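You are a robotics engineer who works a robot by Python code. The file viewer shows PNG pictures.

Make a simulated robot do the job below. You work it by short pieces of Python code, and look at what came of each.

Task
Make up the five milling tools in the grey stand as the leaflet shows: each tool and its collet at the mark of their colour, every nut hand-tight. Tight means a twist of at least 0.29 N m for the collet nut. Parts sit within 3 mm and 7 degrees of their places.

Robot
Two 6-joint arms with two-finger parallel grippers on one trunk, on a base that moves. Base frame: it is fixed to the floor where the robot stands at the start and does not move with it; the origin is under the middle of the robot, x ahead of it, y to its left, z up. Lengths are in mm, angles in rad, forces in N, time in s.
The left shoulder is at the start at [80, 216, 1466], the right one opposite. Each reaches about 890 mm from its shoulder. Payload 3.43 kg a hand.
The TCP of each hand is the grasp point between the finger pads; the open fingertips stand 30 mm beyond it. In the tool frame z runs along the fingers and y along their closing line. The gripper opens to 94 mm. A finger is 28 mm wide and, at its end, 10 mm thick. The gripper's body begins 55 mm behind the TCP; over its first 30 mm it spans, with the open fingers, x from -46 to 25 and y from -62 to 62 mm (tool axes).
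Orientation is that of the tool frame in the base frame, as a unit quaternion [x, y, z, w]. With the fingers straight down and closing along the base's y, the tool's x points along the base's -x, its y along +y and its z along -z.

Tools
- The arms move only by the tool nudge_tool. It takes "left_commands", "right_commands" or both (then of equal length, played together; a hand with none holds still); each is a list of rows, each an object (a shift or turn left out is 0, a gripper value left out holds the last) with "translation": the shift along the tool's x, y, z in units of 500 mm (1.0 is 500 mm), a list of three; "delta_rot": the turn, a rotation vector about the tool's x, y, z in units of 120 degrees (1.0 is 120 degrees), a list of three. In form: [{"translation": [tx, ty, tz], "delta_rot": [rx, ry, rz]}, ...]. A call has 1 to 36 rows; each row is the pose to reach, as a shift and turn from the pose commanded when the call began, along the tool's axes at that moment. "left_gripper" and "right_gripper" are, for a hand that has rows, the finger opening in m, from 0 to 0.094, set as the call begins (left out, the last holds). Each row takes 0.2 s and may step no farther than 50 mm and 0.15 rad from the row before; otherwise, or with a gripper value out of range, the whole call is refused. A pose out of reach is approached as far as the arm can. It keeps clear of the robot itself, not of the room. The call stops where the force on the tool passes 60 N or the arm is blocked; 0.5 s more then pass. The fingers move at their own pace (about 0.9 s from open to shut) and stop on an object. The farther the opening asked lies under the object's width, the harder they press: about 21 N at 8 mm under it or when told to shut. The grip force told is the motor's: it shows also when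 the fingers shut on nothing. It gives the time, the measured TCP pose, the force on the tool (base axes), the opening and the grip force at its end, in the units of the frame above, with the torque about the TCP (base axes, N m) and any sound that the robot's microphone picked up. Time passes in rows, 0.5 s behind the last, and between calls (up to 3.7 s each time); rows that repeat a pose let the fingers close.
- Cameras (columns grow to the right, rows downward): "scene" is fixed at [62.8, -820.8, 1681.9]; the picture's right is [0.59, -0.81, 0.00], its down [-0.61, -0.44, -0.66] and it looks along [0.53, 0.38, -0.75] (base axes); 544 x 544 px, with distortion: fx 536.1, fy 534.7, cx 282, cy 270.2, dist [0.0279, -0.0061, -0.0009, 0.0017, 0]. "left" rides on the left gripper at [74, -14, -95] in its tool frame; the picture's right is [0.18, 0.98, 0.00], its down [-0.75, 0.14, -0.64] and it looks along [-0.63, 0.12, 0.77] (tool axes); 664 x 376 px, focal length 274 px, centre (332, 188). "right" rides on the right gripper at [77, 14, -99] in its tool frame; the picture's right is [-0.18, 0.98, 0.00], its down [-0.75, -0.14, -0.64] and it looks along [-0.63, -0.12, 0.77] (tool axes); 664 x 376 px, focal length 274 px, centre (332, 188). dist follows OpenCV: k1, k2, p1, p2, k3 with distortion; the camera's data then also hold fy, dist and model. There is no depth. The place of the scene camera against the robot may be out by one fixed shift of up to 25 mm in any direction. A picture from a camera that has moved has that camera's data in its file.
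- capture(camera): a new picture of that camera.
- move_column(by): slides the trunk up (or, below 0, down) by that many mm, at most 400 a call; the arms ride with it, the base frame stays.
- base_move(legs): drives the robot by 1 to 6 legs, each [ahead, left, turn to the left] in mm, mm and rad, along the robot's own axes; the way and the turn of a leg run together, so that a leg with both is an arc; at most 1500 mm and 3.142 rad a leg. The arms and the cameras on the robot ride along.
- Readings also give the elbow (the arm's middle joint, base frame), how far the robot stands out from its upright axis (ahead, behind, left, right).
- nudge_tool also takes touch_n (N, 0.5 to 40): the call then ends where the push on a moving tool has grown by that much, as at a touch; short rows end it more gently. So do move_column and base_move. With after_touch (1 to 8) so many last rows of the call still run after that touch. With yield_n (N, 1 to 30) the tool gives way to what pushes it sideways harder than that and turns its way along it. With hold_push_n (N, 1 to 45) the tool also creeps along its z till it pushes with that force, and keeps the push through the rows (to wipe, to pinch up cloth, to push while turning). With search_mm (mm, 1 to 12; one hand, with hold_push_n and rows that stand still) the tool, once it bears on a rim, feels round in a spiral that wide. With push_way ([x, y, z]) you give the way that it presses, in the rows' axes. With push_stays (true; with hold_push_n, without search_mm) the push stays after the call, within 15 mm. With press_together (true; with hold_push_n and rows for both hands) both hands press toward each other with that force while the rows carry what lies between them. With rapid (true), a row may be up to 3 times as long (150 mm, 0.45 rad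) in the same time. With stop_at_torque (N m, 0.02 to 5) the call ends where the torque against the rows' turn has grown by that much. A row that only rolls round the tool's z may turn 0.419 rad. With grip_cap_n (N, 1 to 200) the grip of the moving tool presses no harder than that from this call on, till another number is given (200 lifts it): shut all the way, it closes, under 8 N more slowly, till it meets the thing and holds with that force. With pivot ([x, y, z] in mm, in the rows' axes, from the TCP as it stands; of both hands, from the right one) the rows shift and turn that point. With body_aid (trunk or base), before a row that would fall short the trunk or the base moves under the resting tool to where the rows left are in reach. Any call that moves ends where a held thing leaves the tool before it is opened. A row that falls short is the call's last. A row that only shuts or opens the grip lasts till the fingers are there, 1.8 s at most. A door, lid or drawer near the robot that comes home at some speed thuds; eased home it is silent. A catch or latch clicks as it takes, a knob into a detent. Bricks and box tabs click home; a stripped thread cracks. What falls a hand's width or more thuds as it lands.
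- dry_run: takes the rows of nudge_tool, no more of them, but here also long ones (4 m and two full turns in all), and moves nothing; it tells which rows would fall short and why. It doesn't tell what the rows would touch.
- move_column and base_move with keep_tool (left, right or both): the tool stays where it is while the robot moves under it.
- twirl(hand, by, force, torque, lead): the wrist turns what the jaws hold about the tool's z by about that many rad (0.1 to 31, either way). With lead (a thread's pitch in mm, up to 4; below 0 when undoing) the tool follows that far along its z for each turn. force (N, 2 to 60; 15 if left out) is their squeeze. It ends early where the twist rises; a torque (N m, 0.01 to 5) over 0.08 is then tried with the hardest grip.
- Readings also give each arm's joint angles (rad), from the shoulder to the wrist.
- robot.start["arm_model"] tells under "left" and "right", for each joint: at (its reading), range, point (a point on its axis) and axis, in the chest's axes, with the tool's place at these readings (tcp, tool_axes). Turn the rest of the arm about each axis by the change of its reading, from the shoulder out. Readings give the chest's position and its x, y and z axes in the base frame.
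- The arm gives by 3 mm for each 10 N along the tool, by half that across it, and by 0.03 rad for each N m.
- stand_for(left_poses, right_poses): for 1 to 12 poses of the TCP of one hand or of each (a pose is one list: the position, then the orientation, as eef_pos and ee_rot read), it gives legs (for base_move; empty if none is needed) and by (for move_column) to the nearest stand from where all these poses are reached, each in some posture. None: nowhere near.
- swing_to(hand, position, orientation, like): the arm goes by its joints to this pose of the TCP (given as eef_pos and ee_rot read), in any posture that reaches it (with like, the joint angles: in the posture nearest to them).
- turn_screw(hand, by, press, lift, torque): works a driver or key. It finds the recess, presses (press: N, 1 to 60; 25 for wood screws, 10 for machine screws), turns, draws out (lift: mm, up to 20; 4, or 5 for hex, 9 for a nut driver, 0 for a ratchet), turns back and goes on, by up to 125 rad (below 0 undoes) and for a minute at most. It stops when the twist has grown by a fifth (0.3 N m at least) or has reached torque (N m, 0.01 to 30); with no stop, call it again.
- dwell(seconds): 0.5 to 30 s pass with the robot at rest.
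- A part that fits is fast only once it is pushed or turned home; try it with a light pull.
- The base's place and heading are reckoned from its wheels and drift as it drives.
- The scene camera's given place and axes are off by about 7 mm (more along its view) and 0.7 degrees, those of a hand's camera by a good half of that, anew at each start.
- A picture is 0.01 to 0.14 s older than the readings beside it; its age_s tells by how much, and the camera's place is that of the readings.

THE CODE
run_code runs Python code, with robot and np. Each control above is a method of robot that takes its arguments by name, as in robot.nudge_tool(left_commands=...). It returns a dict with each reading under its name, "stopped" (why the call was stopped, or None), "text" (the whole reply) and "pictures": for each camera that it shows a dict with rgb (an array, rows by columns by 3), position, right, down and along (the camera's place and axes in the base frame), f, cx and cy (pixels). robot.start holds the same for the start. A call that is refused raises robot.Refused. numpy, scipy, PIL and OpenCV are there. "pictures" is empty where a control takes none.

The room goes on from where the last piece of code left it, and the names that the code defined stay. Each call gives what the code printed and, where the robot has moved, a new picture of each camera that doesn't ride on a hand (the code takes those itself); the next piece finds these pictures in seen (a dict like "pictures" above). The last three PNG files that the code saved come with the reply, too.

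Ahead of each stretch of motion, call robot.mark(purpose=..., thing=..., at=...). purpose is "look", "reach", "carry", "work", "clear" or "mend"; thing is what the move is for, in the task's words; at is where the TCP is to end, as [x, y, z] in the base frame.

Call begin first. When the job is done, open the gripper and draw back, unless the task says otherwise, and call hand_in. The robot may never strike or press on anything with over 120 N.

Request:
begin()

```text
The code runs in /workdir/runs/start0.
t: 0.0
left_eef_pos: [565.4, -75.2, 1088.4]
left_ee_rot: [-0.001, 1.0, -0.001, 0.001]
left_wrist_force: [0.6, -0.4, -0.3]
left_ft_torque: [-0.02, 0.04, -0.02]
left_finger_gap: 94.0
left_grasp_force: 0.1
left_joint angles: [-0.539, 0.688, 0.0, 1.265, 0.0, -1.953, 0.541]
left_elbow: [300.5, 84.7, 1209.4]
right_eef_pos: [346.3, -387.0, 999.4]
right_ee_rot: [0.0, 1.0, -0.001, 0.001]
right_wrist_force: [-0.1, -0.2, 0.0]
right_ft_torque: [0.01, 0.0, 0.01]
right_finger_gap: 93.8
right_grasp_force: 0.2
right_joint angles: [0.572, -0.065, 0.0, 2.077, 0.0, -2.011, -0.572]
right_elbow: [92.7, -223.0, 1100.1]
trunk travel left (down, up): [-797.0, 43.0]
robot x, y, heading: [1.2, 6.2, -0.002]
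stands out: [619.0, 332.0, 311.0, 450.0]
chest position: [0.1, -1.6, 1465.4]
chest axes: [[1.0, 0.0, -0.0002], [0.0, 1.0, 0.0001], [0.0002, -0.0001, 1.0]]
at 0 s; pictures: scene
```

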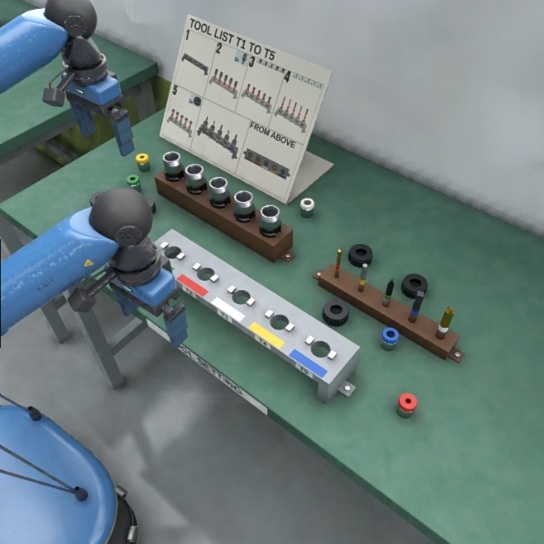

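```python
from PIL import Image
import cv2, os
print(robot.start.keys())
print(robot.start['arm_model'])
P={}
for c in ['scene','left','right']:
    r=robot.capture(camera=c)
    p=r['pictures'][c]; P[c]=p
    print(c,{k:v for k,v in p.items() if k!='rgb'})
    Image.fromarray(p['rgb']).resize((p['rgb'].shape[1]*2,p['rgb'].shape[0]*2),Image.LANCZOS).save(f'{c}.png')
print(os.getcwd())
```

```text
dict_keys(['stopped', 'text', 't', 'left_eef_pos', 'left_ee_rot', 'left_wrist_force', 'left_ft_torque', 'left_finger_gap', 'left_grasp_force', 'left_joint angles', 'left_elbow', 'right_eef_pos', 'right_ee_rot', 'right_wrist_force', 'right_ft_torque', 'right_finger_gap', 'right_grasp_force', 'right_joint angles', 'right_elbow', 'trunk travel left (down, up)', 'robot x, y, heading', 'stands out', 'chest position', 'chest axes', 'pictures', 'arm_model'])
{'left': {'at': [-0.53983, 0.68853, 0.0, 1.26554, 0.00035, -1.9539, 0.5414], 'range': [[-1.8675, 1.8675], [-1.15192, 2.16421], [0.0, 0.0], [0.03491, 2.56563], [-2.86234, 2.86234], [-2.00713, 2.00713], [-3.00197, 3.00197]], 'point': [[79.7, 215.8, 102.1], [79.7, 215.8, 0.2], [139.0, 180.3, -83.7], [301.8, 82.7, -256.1], [394.5, 27.2, -252.4], [566.3, -75.8, -171.6], [566.3, -75.8, -241.6]], 'axis': [[-0.0002, 0.0001, 1.0], [-0.514, -0.8578, 0.0], [0.0, 0.0, 0.0], [-0.514, -0.8578, 0.0], [-0.7955, 0.4767, -0.3741], [-0.5141, -0.8577, 0.0003], [-0.0001, 0.0004, 1.0]], 'slides': [False, False, False, False, False, False, False], 'tcp': [566.3, -75.9, -376.6], 'tool_axes': [[-1.0, -0.0014, -0.0001], [-0.0014, 1.0, -0.0004], [0.0001, -0.0004, -1.0]]}, 'right': {'at': [0.57317, -0.0644, 0.0, 2.07764, -0.00017, -2.0101, -0.57317], 'range': [[-1.8675, 1.8675], [-1.15192, 2.16421], [0.0, 0.0], [0.03491, 2.56563], [-2.86234, 2.86234], [-2.00713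, 2.00713], [-3.00197, 3.00197]], 'point': [[79.7, -215.5, 102.1], [79.7, -215.5, 0.2], [73.8, -211.7, -108.3], [91.2, -222.9, -363.8], [181.7, -281.3, -353.7], [345.6, -387.1, -261.2], [345.8, -387.3, -331.2]], 'axis': [[0.0002, -0.0001, -1.0], [-0.5423, -0.8402, 0.0], [0.0, 0.0, 0.0], [-0.5423, -0.8402, 0.0], [0.7592, -0.49, 0.4283], [-0.5423, -0.8402, 0.0], [0.0028, -0.0019, -1.0]], 'slides': [False, False, False, False, False, False, False], 'tcp': [346.2, -387.5, -466.2], 'tool_axes': [[-1.0, 0.0, -0.0028], [0.0, 1.0, -0.0019], [0.0028, -0.0019, -1.0]]}}
scene {'position': array([  62.8, -820.8, 1681.9]), 'right': array([ 0.5852, -0.8109,  0.    ]), 'down': array([-0.6111, -0.441 , -0.6573]), 'along': array([ 0.533 ,  0.3846, -0.7536]), 'f': 536.1, 'cx': 282.0, 'cy': 270.2, 'fy': 534.7, 'dist': array([ 0.0279, -0.0061, -0.0009,  0.0017,  0.    ]), 'model': 'radial', 'age_s': 0.14}
left {'position': array([ 494.2,  -90.4, 1183.7]), 'right': array([-1.847e-01,  9.827e-01, -6.000e-04]), 'down': array([0.753 , 0.142 , 0.6425]), 'along': array([ 0.6316,  0.1182, -0.7662]), 'f': 273.5, 'cx': 332.0, 'cy': 188.0, 'age_s': 0.132}
right {'position': array([ 270. , -372.3, 1097.9]), 'right': array([ 0.1836,  0.983 , -0.0017]), 'down': array([ 0.7522, -0.1394,  0.644 ]), 'along': array([ 0.6328, -0.1195, -0.7651]), 'f': 273.5, 'cx': 332.0, 'cy': 188.0, 'age_s': 0.119}
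/workdir/runs/start0
at 0 s; pictures: scene.png, left.png, right.png
```

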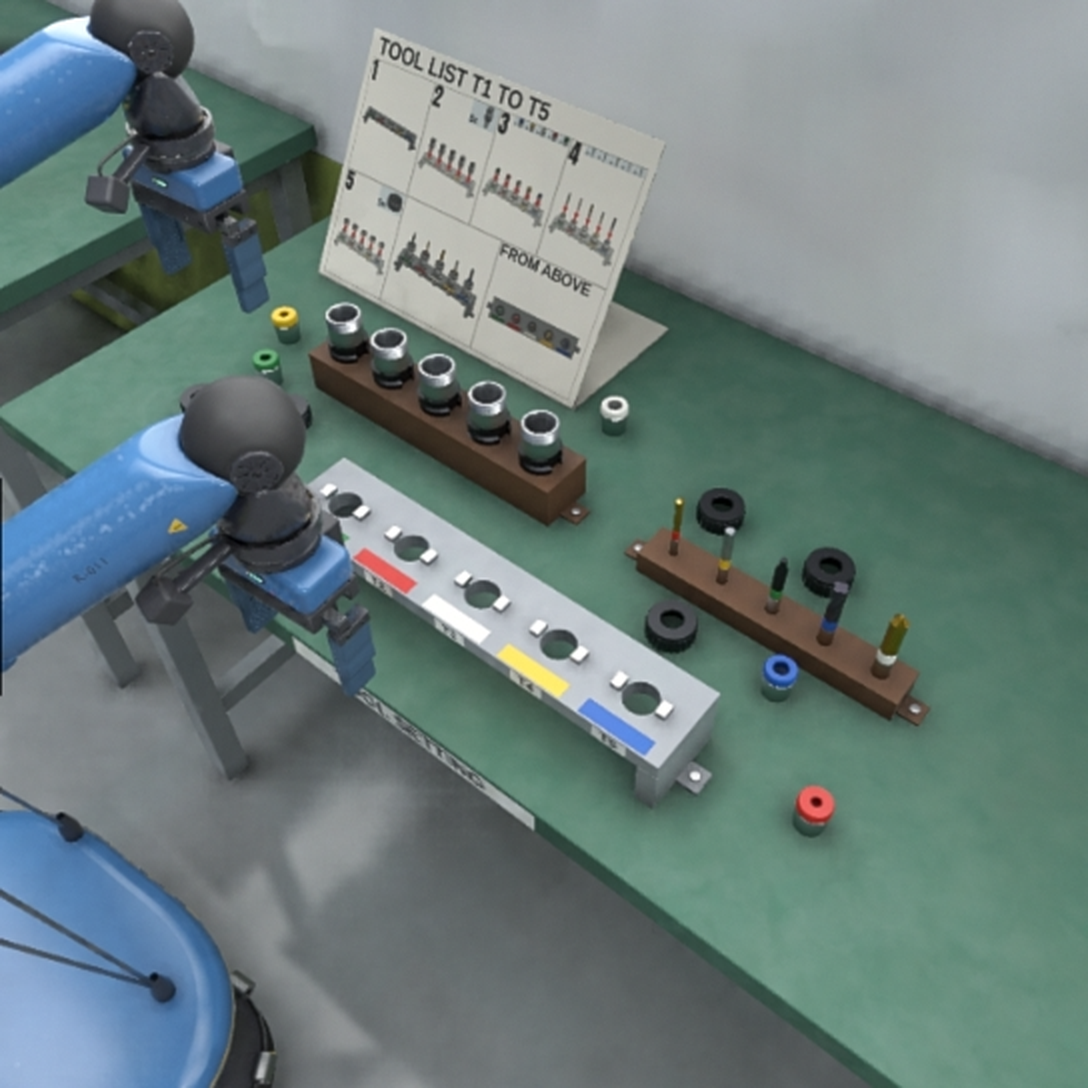

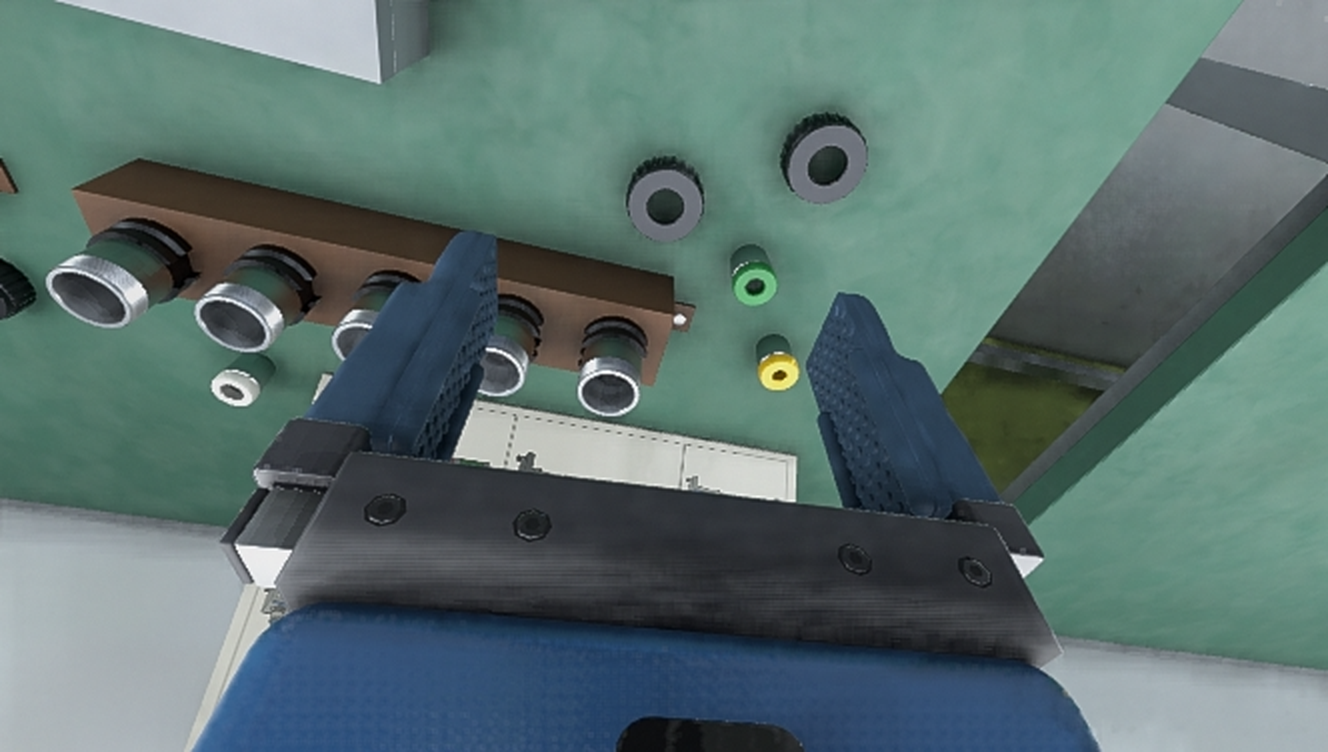

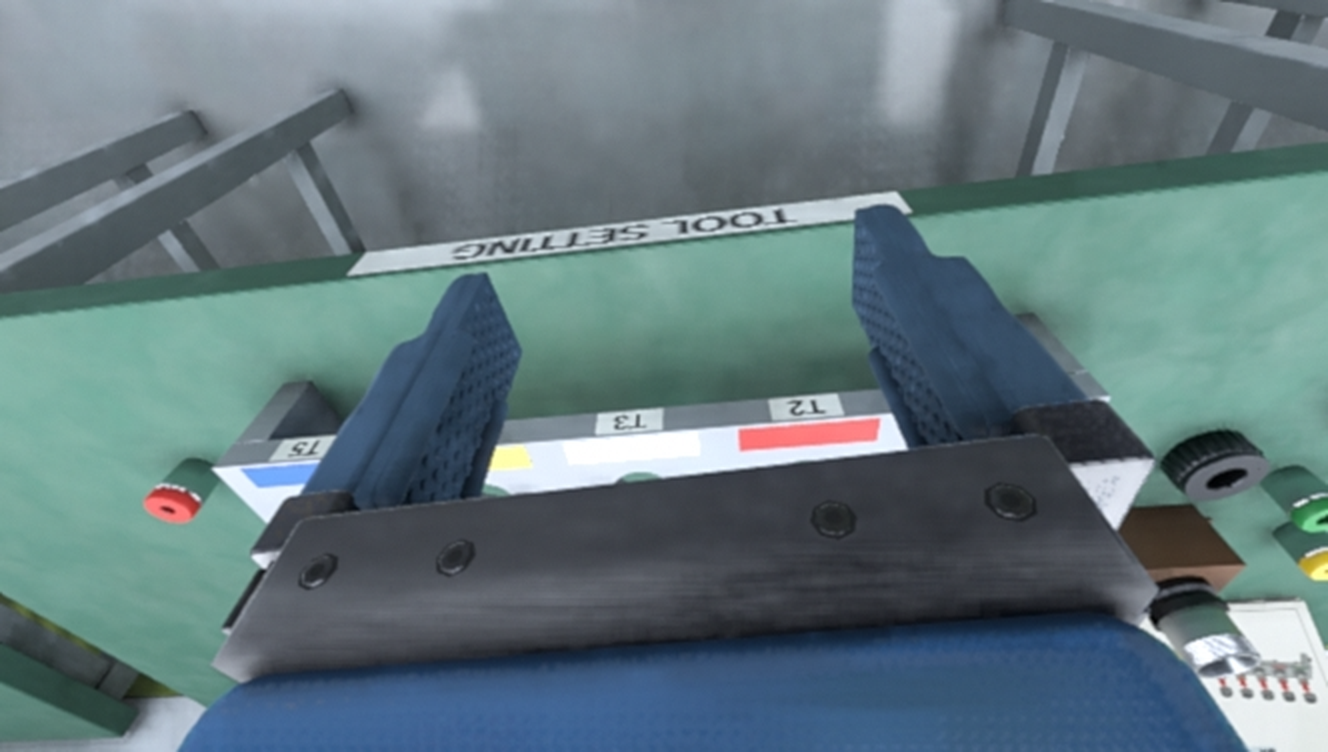

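```python
def cap(c,n=1):
    ps=[robot.capture(camera=c)['pictures'][c] for _ in range(n)]
    p=dict(ps[0]); p['rgb']=np.clip(np.mean([q['rgb'].astype(float) for q in ps],0),0,255).astype(np.uint8)
    return p
def crop(p,box,s,name,rot=False):
    im=Image.fromarray(p['rgb']).crop(box)
    im=im.resize((int(im.width*s),int(im.height*s)),Image.BICUBIC)
    if rot: im=im.rotate(180)
    im.save(name)
S0=cap('scene',8)
crop(S0,(150,5,345,215),6,'a.png')
crop(S0,(120,140,380,410),4.5,'b.png')
crop(S0,(300,220,480,430),6,'c.png')
```

```text
at 0 s; pictures: a.png, b.png, c.png
```

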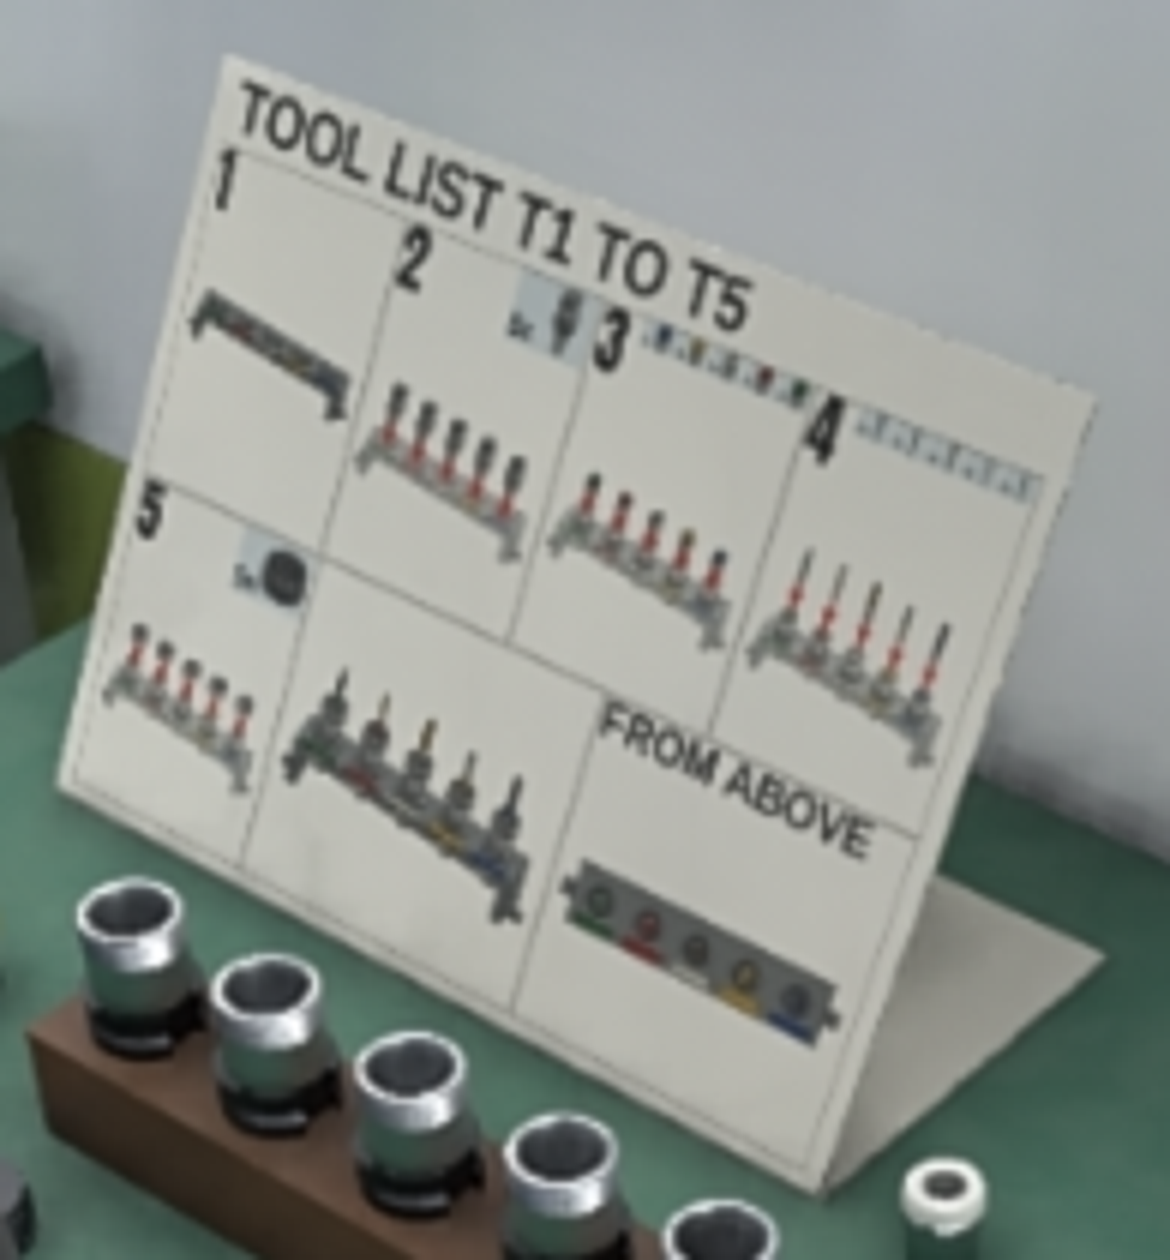

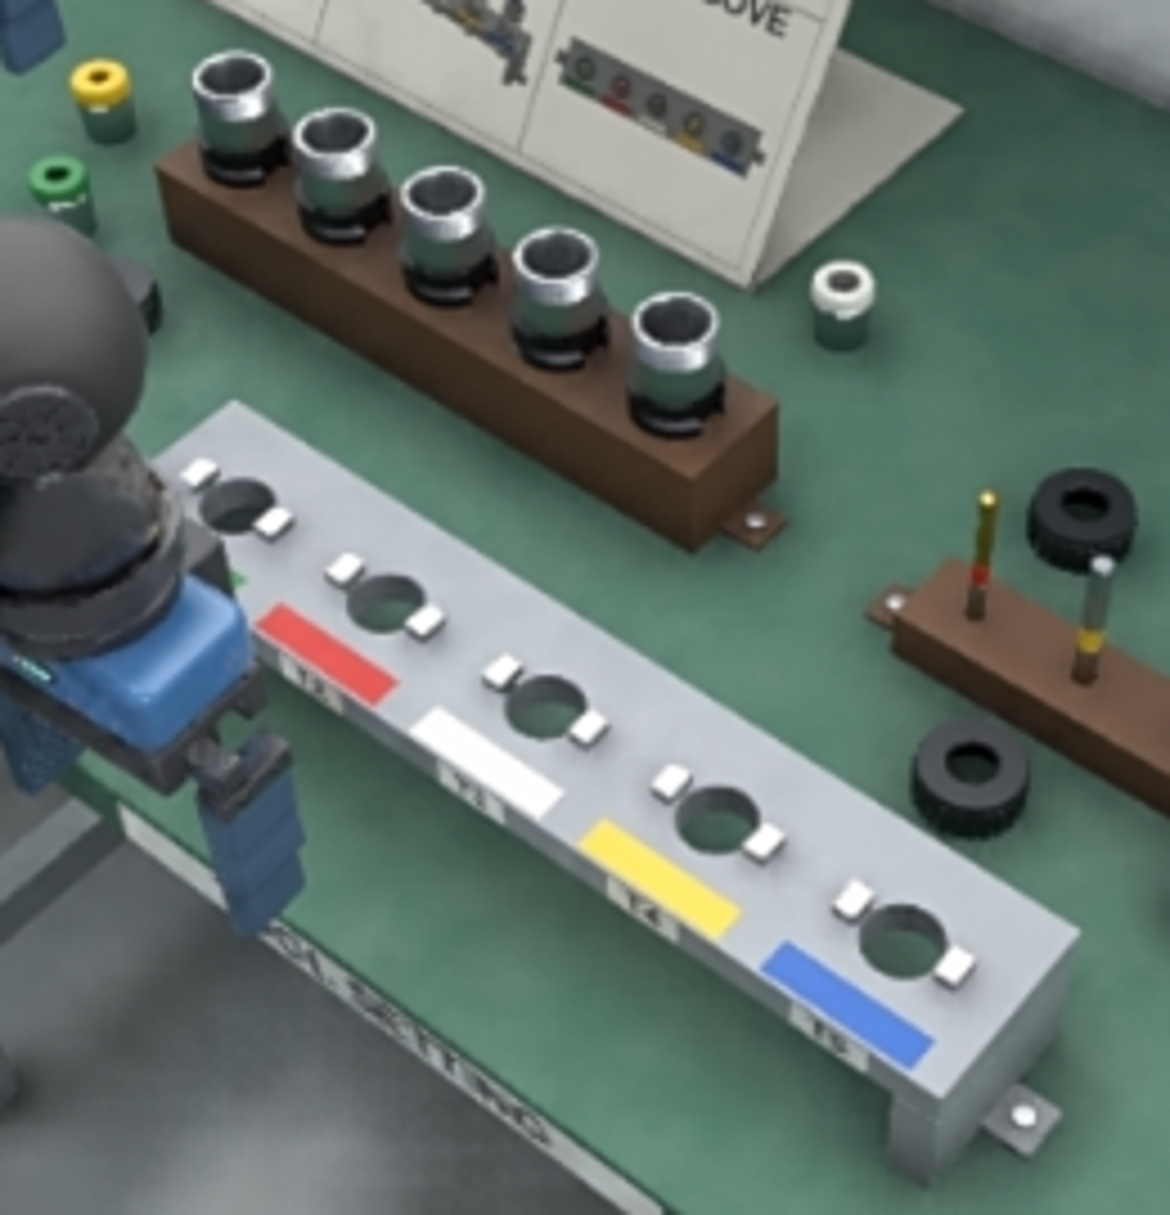

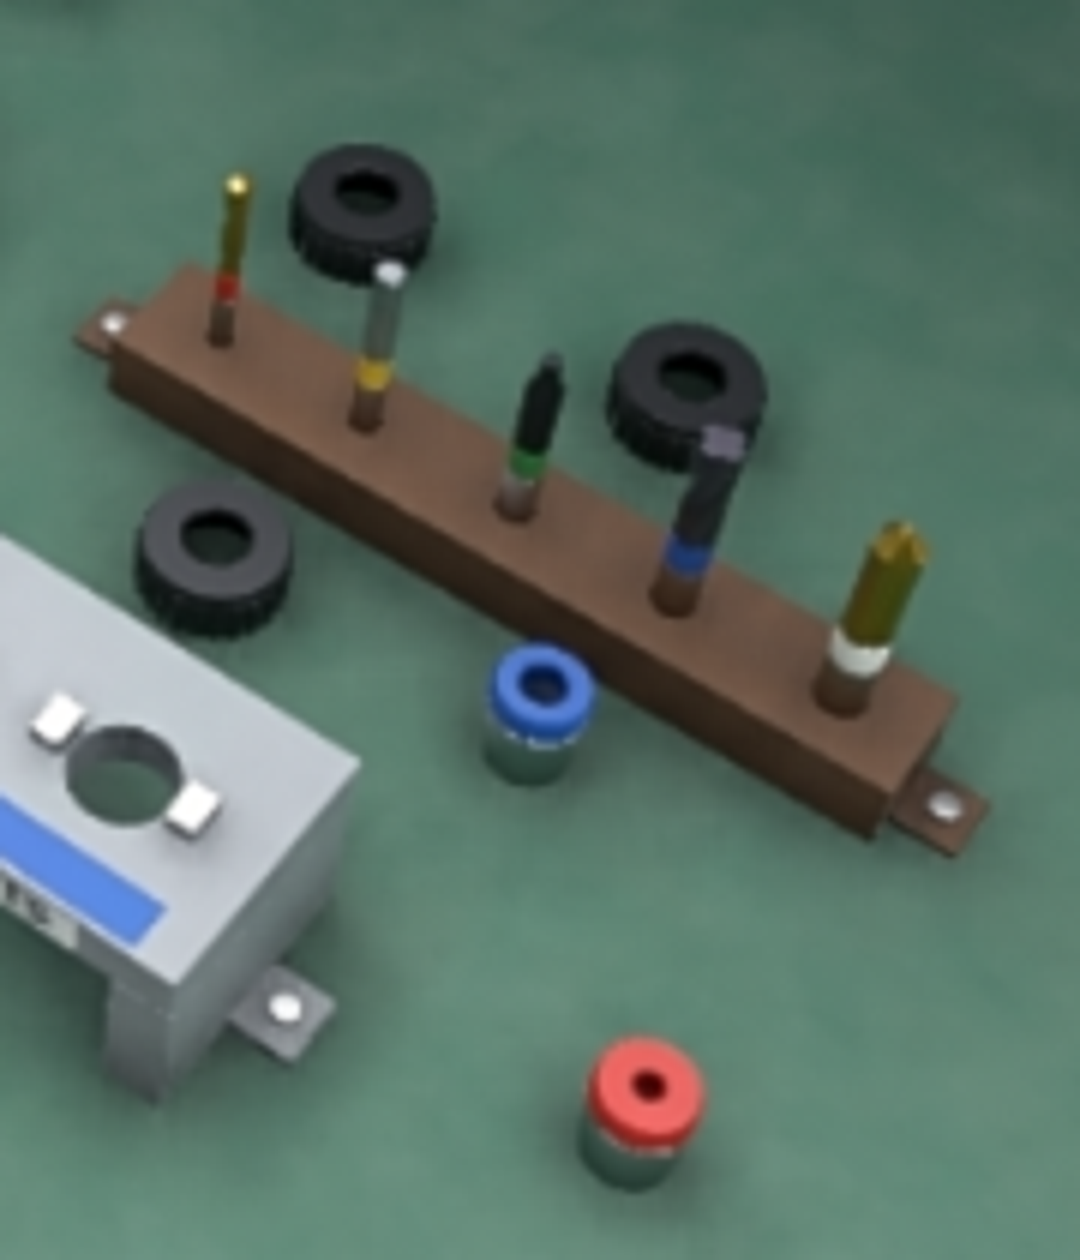

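```python
from scipy.spatial.transform import Rotation as Rot
from scipy.optimize import least_squares
np.set_printoptions(precision=2,suppress=True,linewidth=160)
def ray(p,u,v):
    if 'dist' in p and p.get('dist') is not None:
        K=np.array([[p['f'],0,p['cx']],[0,p.get('fy',p['f']),p['cy']],[0,0,1.]])
        x,y=cv2.undistortPoints(np.array([[[u,v]]],float),K,np.array(p['dist']))[0,0]
    else:
        x=(u-p['cx'])/p['f']; y=(v-p['cy'])/p['f']
    d=np.array(p['along'])+x*np.array(p['right'])+y*np.array(p['down'])
    return np.array(p['position'],float),d/np.linalg.norm(d)
def proj(p,X):
    X=np.atleast_2d(X)-p['position']
    c=np.stack([X@p['right'],X@p['down'],X@p['along']],1)
    x=c[:,0]/c[:,2];y=c[:,1]/c[:,2]
    if p.get('dist') is not None:
        k1,k2,p1,p2,k3=p['dist'];r2=x*x+y*y;f=1+k1*r2+k2*r2**2+k3*r2**3
        x,y=x*f+2*p1*x*y+p2*(r2+2*x*x), y*f+p1*(r2+2*y*y)+2*p2*x*y
    return np.stack([p['cx']+p['f']*x,p['cy']+p.get('fy',p['f'])*y],1)
def onz(p,u,v,z):
    o,d=ray(p,u,v); return o+d*(z-o[2])/d[2]
def tri(obs):
    A=np.zeros((3,3));b=np.zeros(3);rs=[ray(*o) for o in obs]
    for o,d in rs:
        M=np.eye(3)-np.outer(d,d);A+=M;b+=M@o
    X=np.linalg.solve(A,b)
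    return X,[np.linalg.norm(np.cross(X-o,d)) for o,d in rs]
def gcrop(p,box,s,name,step=10,pts=None):
    from PIL import ImageDraw
    im=Image.fromarray(p['rgb']).crop(box)
    im=im.resize((int(im.width*s),int(im.height*s)),Image.BICUBIC)
    d=ImageDraw.Draw(im)
    # pixel index coordinates: centre of pixel i is at i
    for u in range((box[0]//step+1)*step,box[2],step):
        x=(u+0.5-box[0])*s; d.line([(x,0),(x,8)],fill=(255,255,0)); d.text((x+2,8),str(u),fill=(255,255,0))
    for v in range((box[1]//step+1)*step,box[3],step):
        y=(v+0.5-box[1])*s; d.line([(0,y),(8,y)],fill=(255,255,0)); d.text((10,y-5),str(v),fill=(255,255,0))
    if pts is not None:
        for u,v in pts:
            x=(u+0.5-box[0])*s;y=(v+0.5-box[1])*s; d.ellipse([x-1.5,y-1.5,x+1.5,y+1.5],fill=(255,0,255))
    im.save(name)
L0=cap('left',8);R0=cap('right',8)
gcrop(L0,(0,60,220,220),6,'a.png')
gcrop(L0,(230,40,450,230),6,'b.png')
gcrop(R0,(500,140,664,376),5,'c.png')
for n,l,s in [('yel',(779,372),(285,317)),('grn',(755,285),(266,360)),('wht',(234,388),(615,407)),('H1',(608,390),(343,317)),('H4',(238,318),(487,397)),('H5',(95,290),(540,427)),('standcorner',(381,82),(344,459))]:
    print(n,tri([(L0,l[0]/2-.5,l[1]/2-.5),(S0,s[0]/2-.5,s[1]/2-.5)]))
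for n,l,s in [('red',(170,506),(815,802)),('standc',(215,467),(660,768)),('redmark',(739,430),(404,593)),('redmark2',(879,419),(354,558))]:
    print(n,tri([(R0,l[0]/2-.5,l[1]/2-.5),(S0,s[0]/2-.5,s[1]/2-.5)]))
```

```text
yel (array([679.27,  12.01, 937.24]), [np.float64(1.6236891932481798), np.float64(1.6236891932481623)])
grn (array([626.51, -14.65, 927.12]), [np.float64(6.27922045279888), np.float64(6.279220452798938)])
wht (array([ 809.4 , -347.8 ,  889.62]), [np.float64(3.9345375853975257), np.float64(3.9345375853973996)])
H1 (array([678.36, -85.13, 978.26]), [np.float64(0.8829925126375947), np.float64(0.8829925126374067)])
H4 (array([ 685.87, -272.44,  956.03]), [np.float64(1.7660753177160233), np.float64(1.766075317716126)])
H5 (array([ 685.03, -340.  ,  951.69]), [np.float64(1.958754312020734), np.float64(1.9587543120208746)])
standcorner (array([ 561.09, -194.5 ,  930.38]), [np.float64(6.306074802985097), np.float64(6.306074802985184)])
red (array([ 508.81, -745.06,  882.22]), [np.float64(8.604134204890759), np.float64(8.604134204890789)])
standc (array([ 444.44, -635.33,  918.44]), [np.float64(7.118710859976395), np.float64(7.118710859976171)])
redmark (array([ 449.26, -367.91,  936.07]), [np.float64(8.848033089488315), np.float64(8.848033089488274)])
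redmark2 (array([ 454.78, -305.84,  934.59]), [np.float64(9.830836878006227), np.float64(9.830836878006032)])
at 0 s; pictures: a.png, b.png, c.png
```

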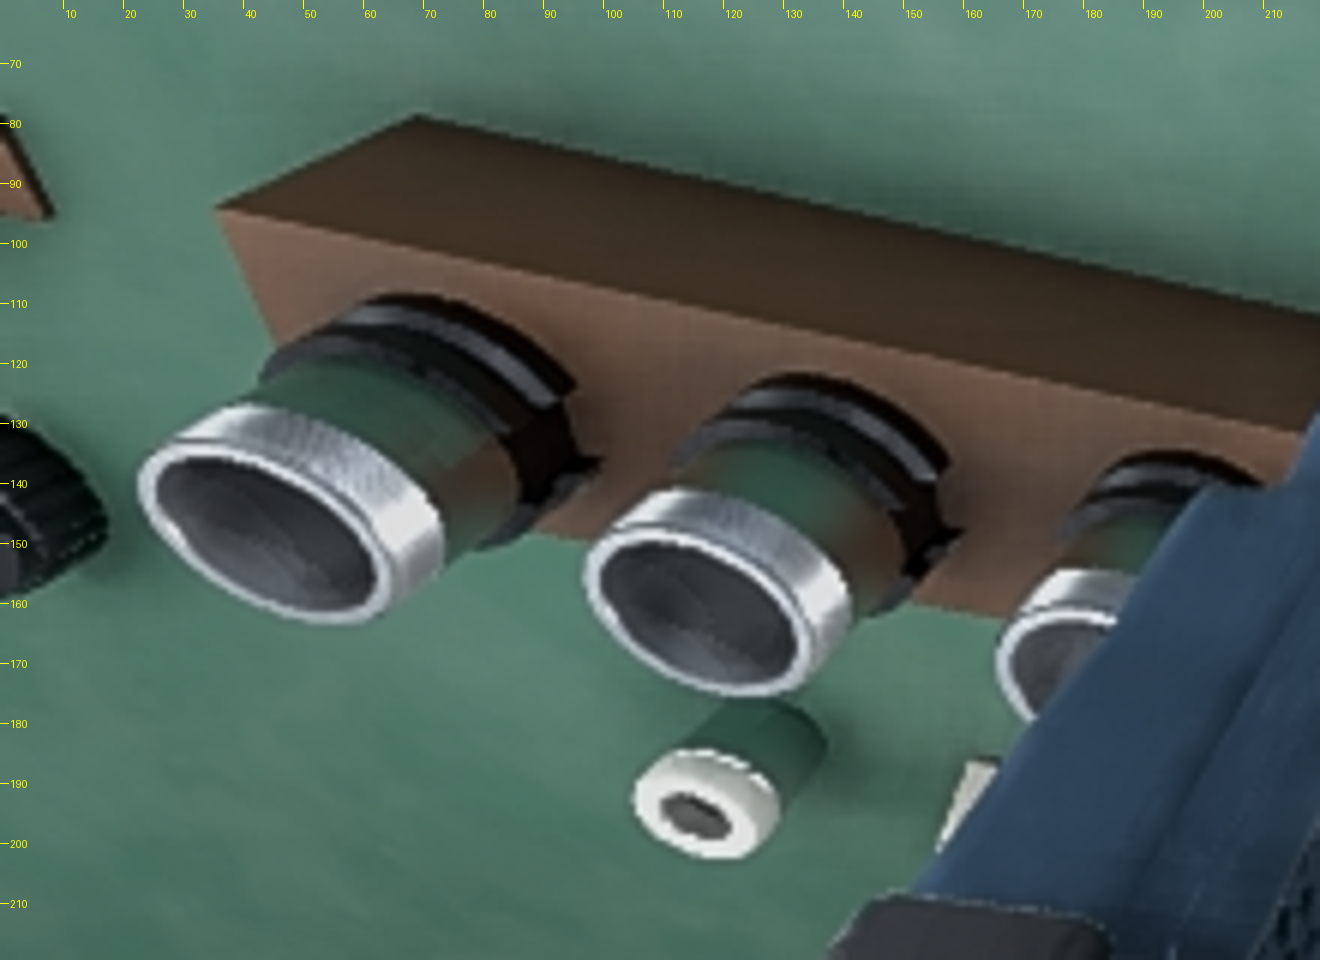

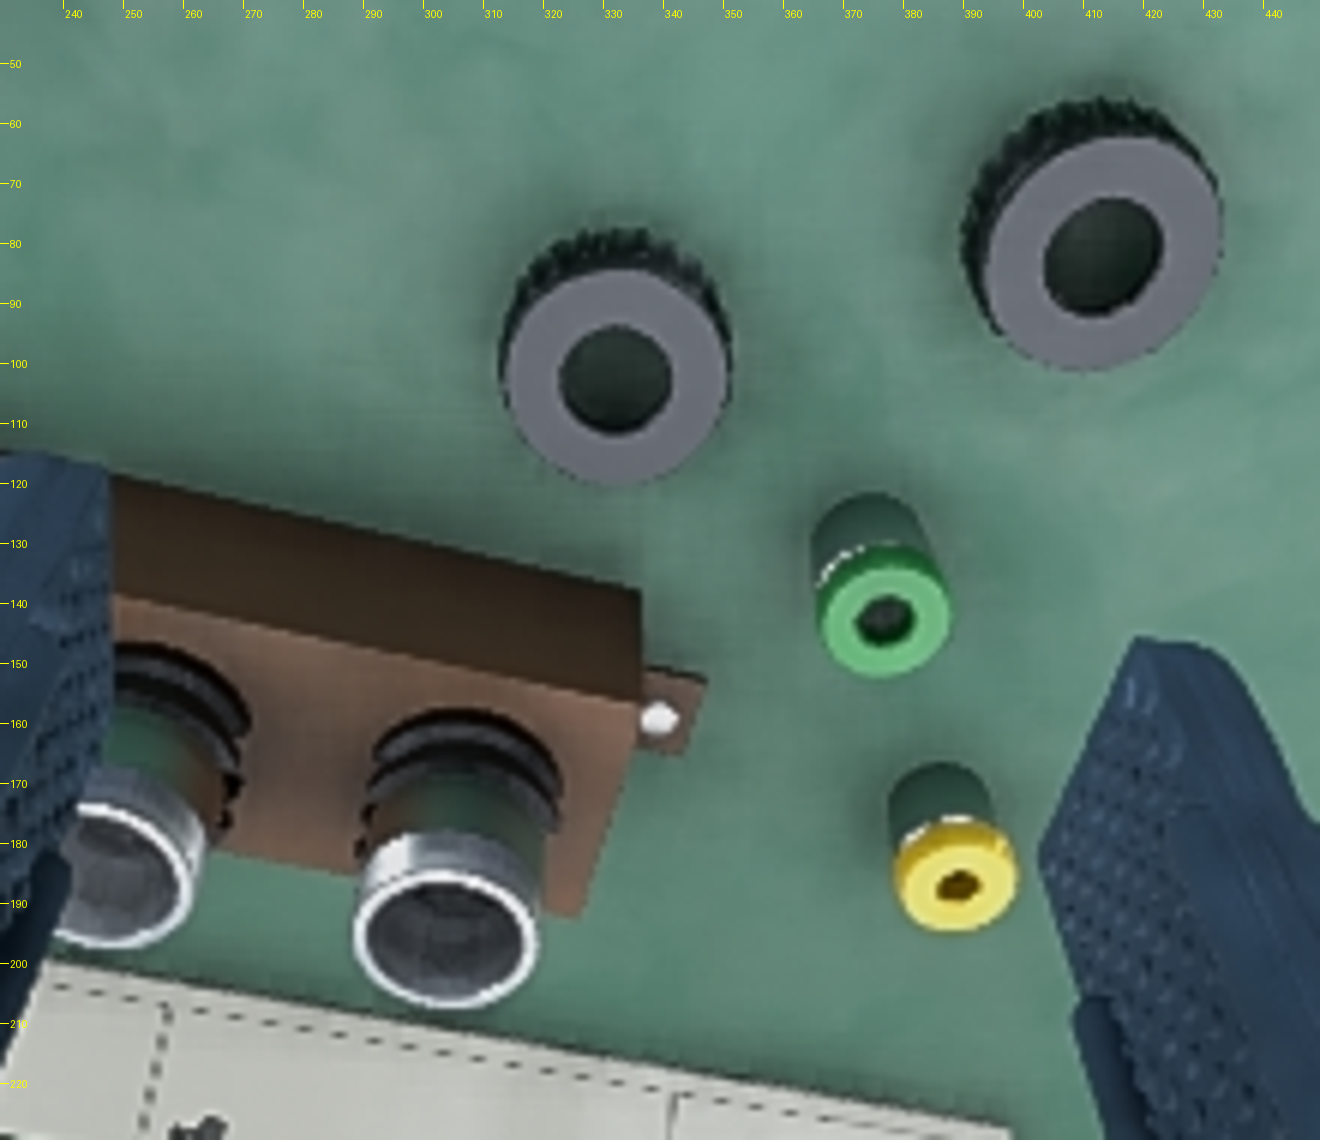

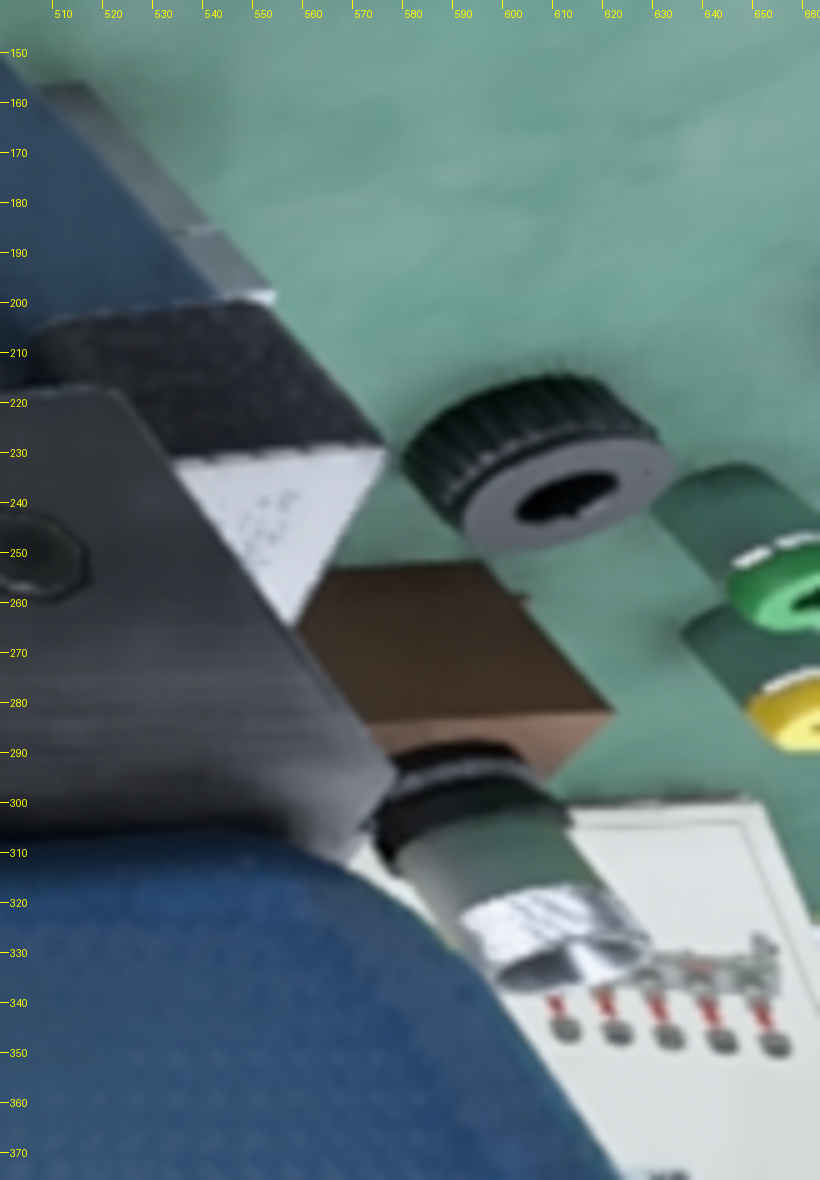

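```python
gcrop(S0,(60,60,220,220),7,'a.png')
gcrop(S0,(190,160,350,320),7,'b.png')
gcrop(S0,(110,210,270,370),7,'c.png')
```

```text
at 0 s; pictures: a.png, b.png, c.png
```

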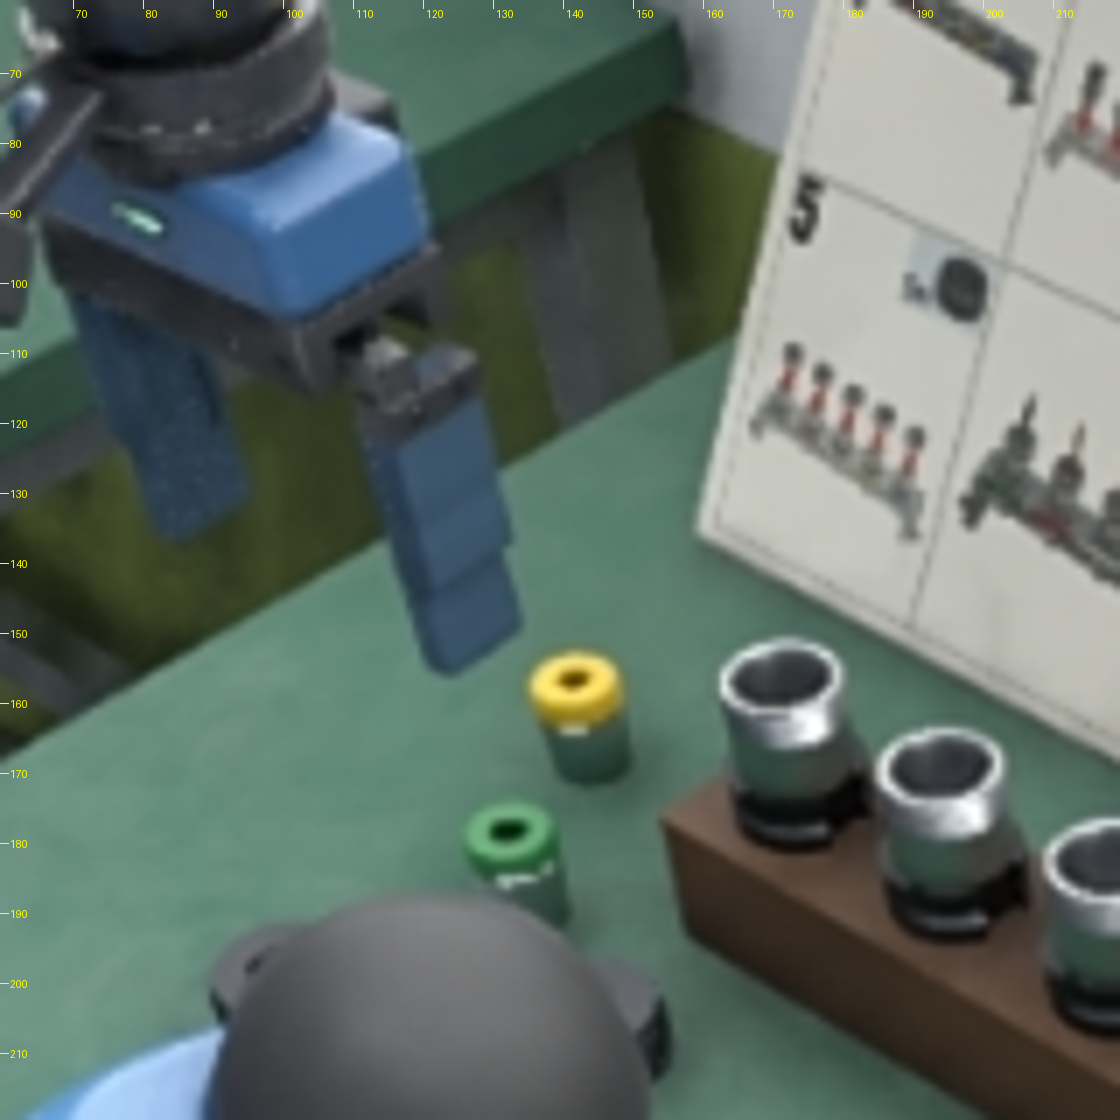

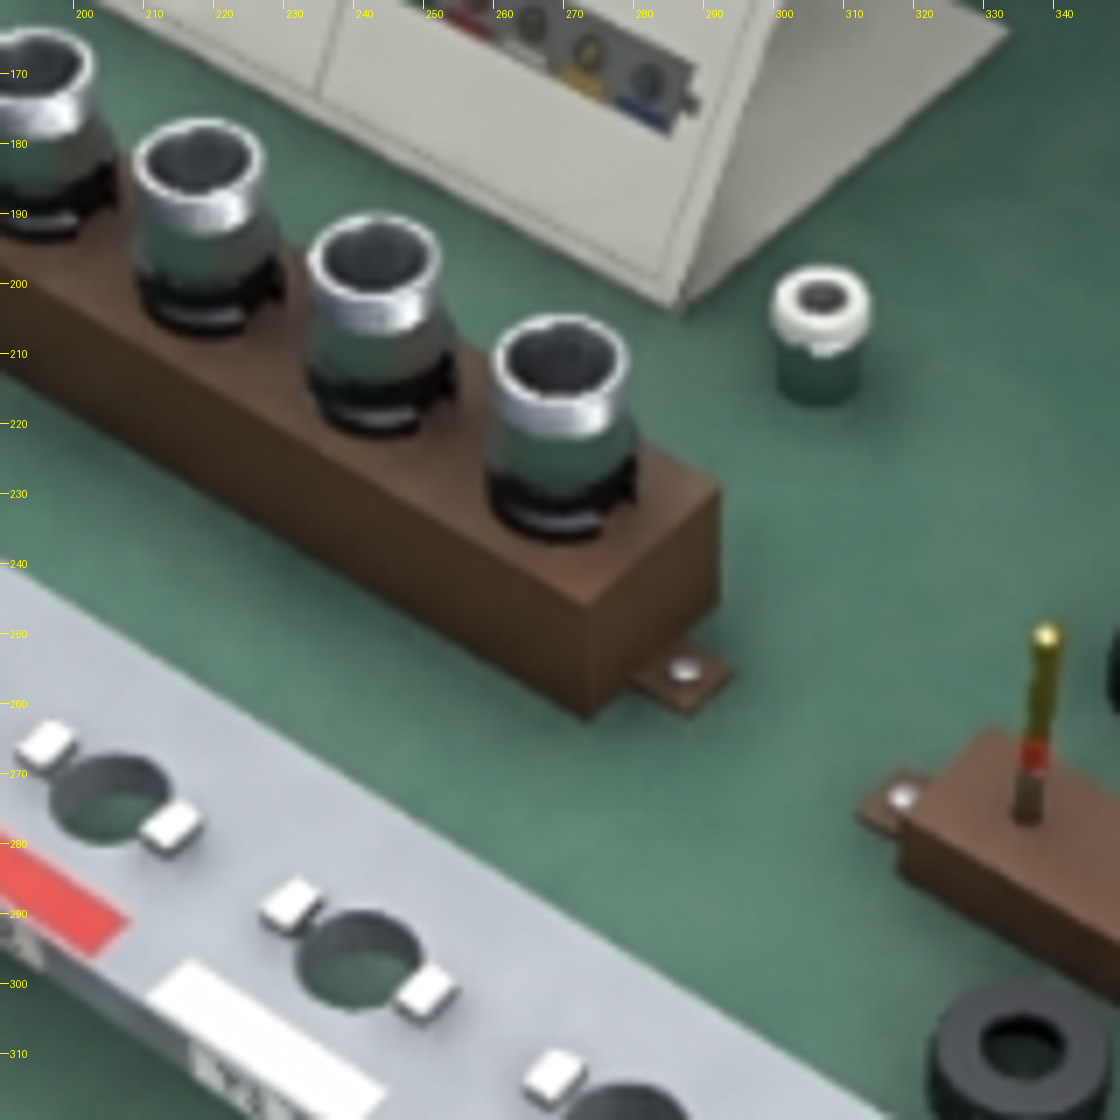

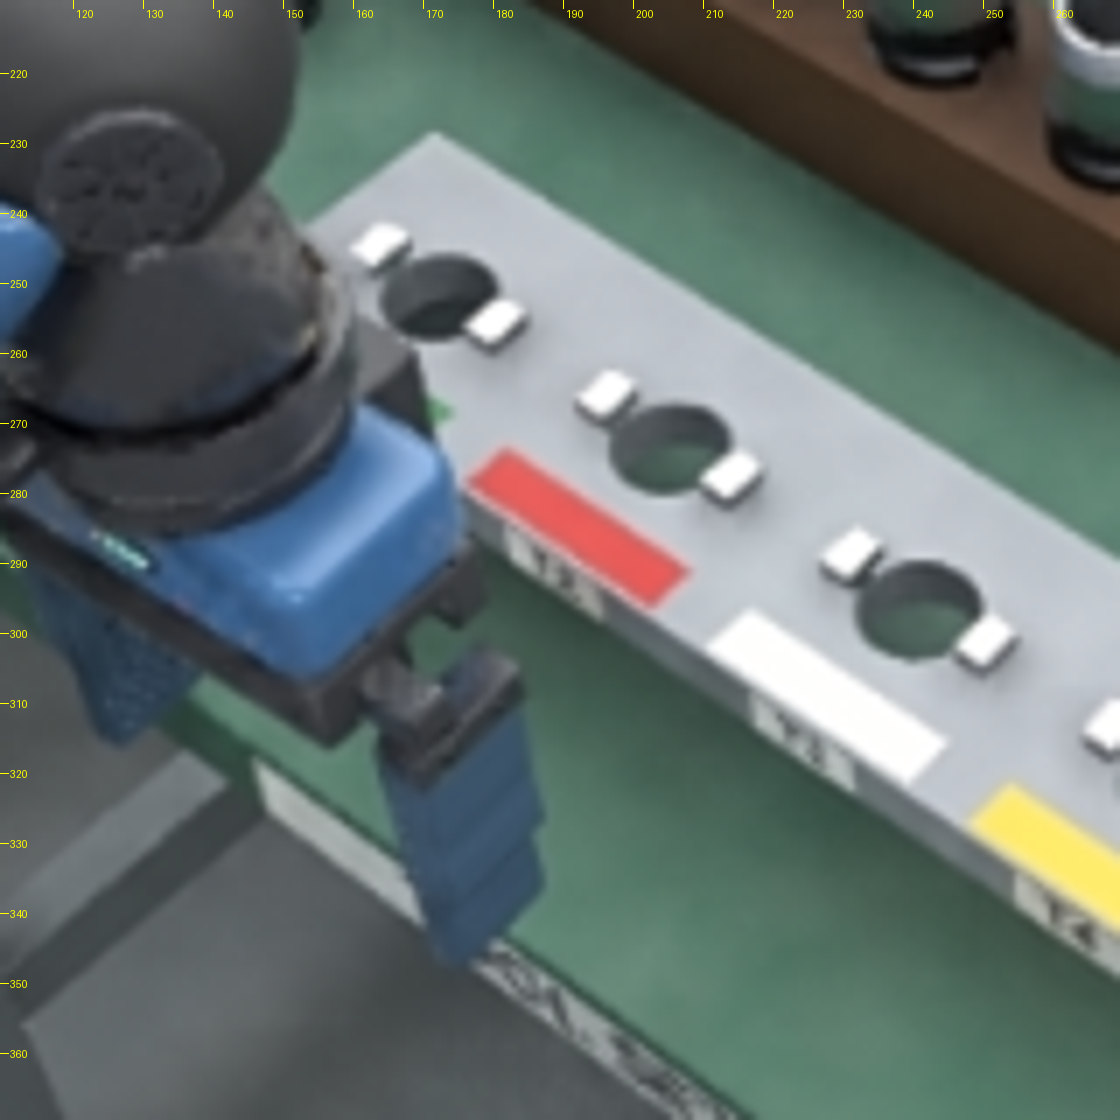

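```python
gcrop(S0,(240,290,430,430),7,'a.png')
gcrop(R0,(60,120,280,290),6,'b.png')
gcrop(R0,(240,80,480,260),5.5,'c.png')
```

```text
at 0 s; pictures: a.png, b.png, c.png
```

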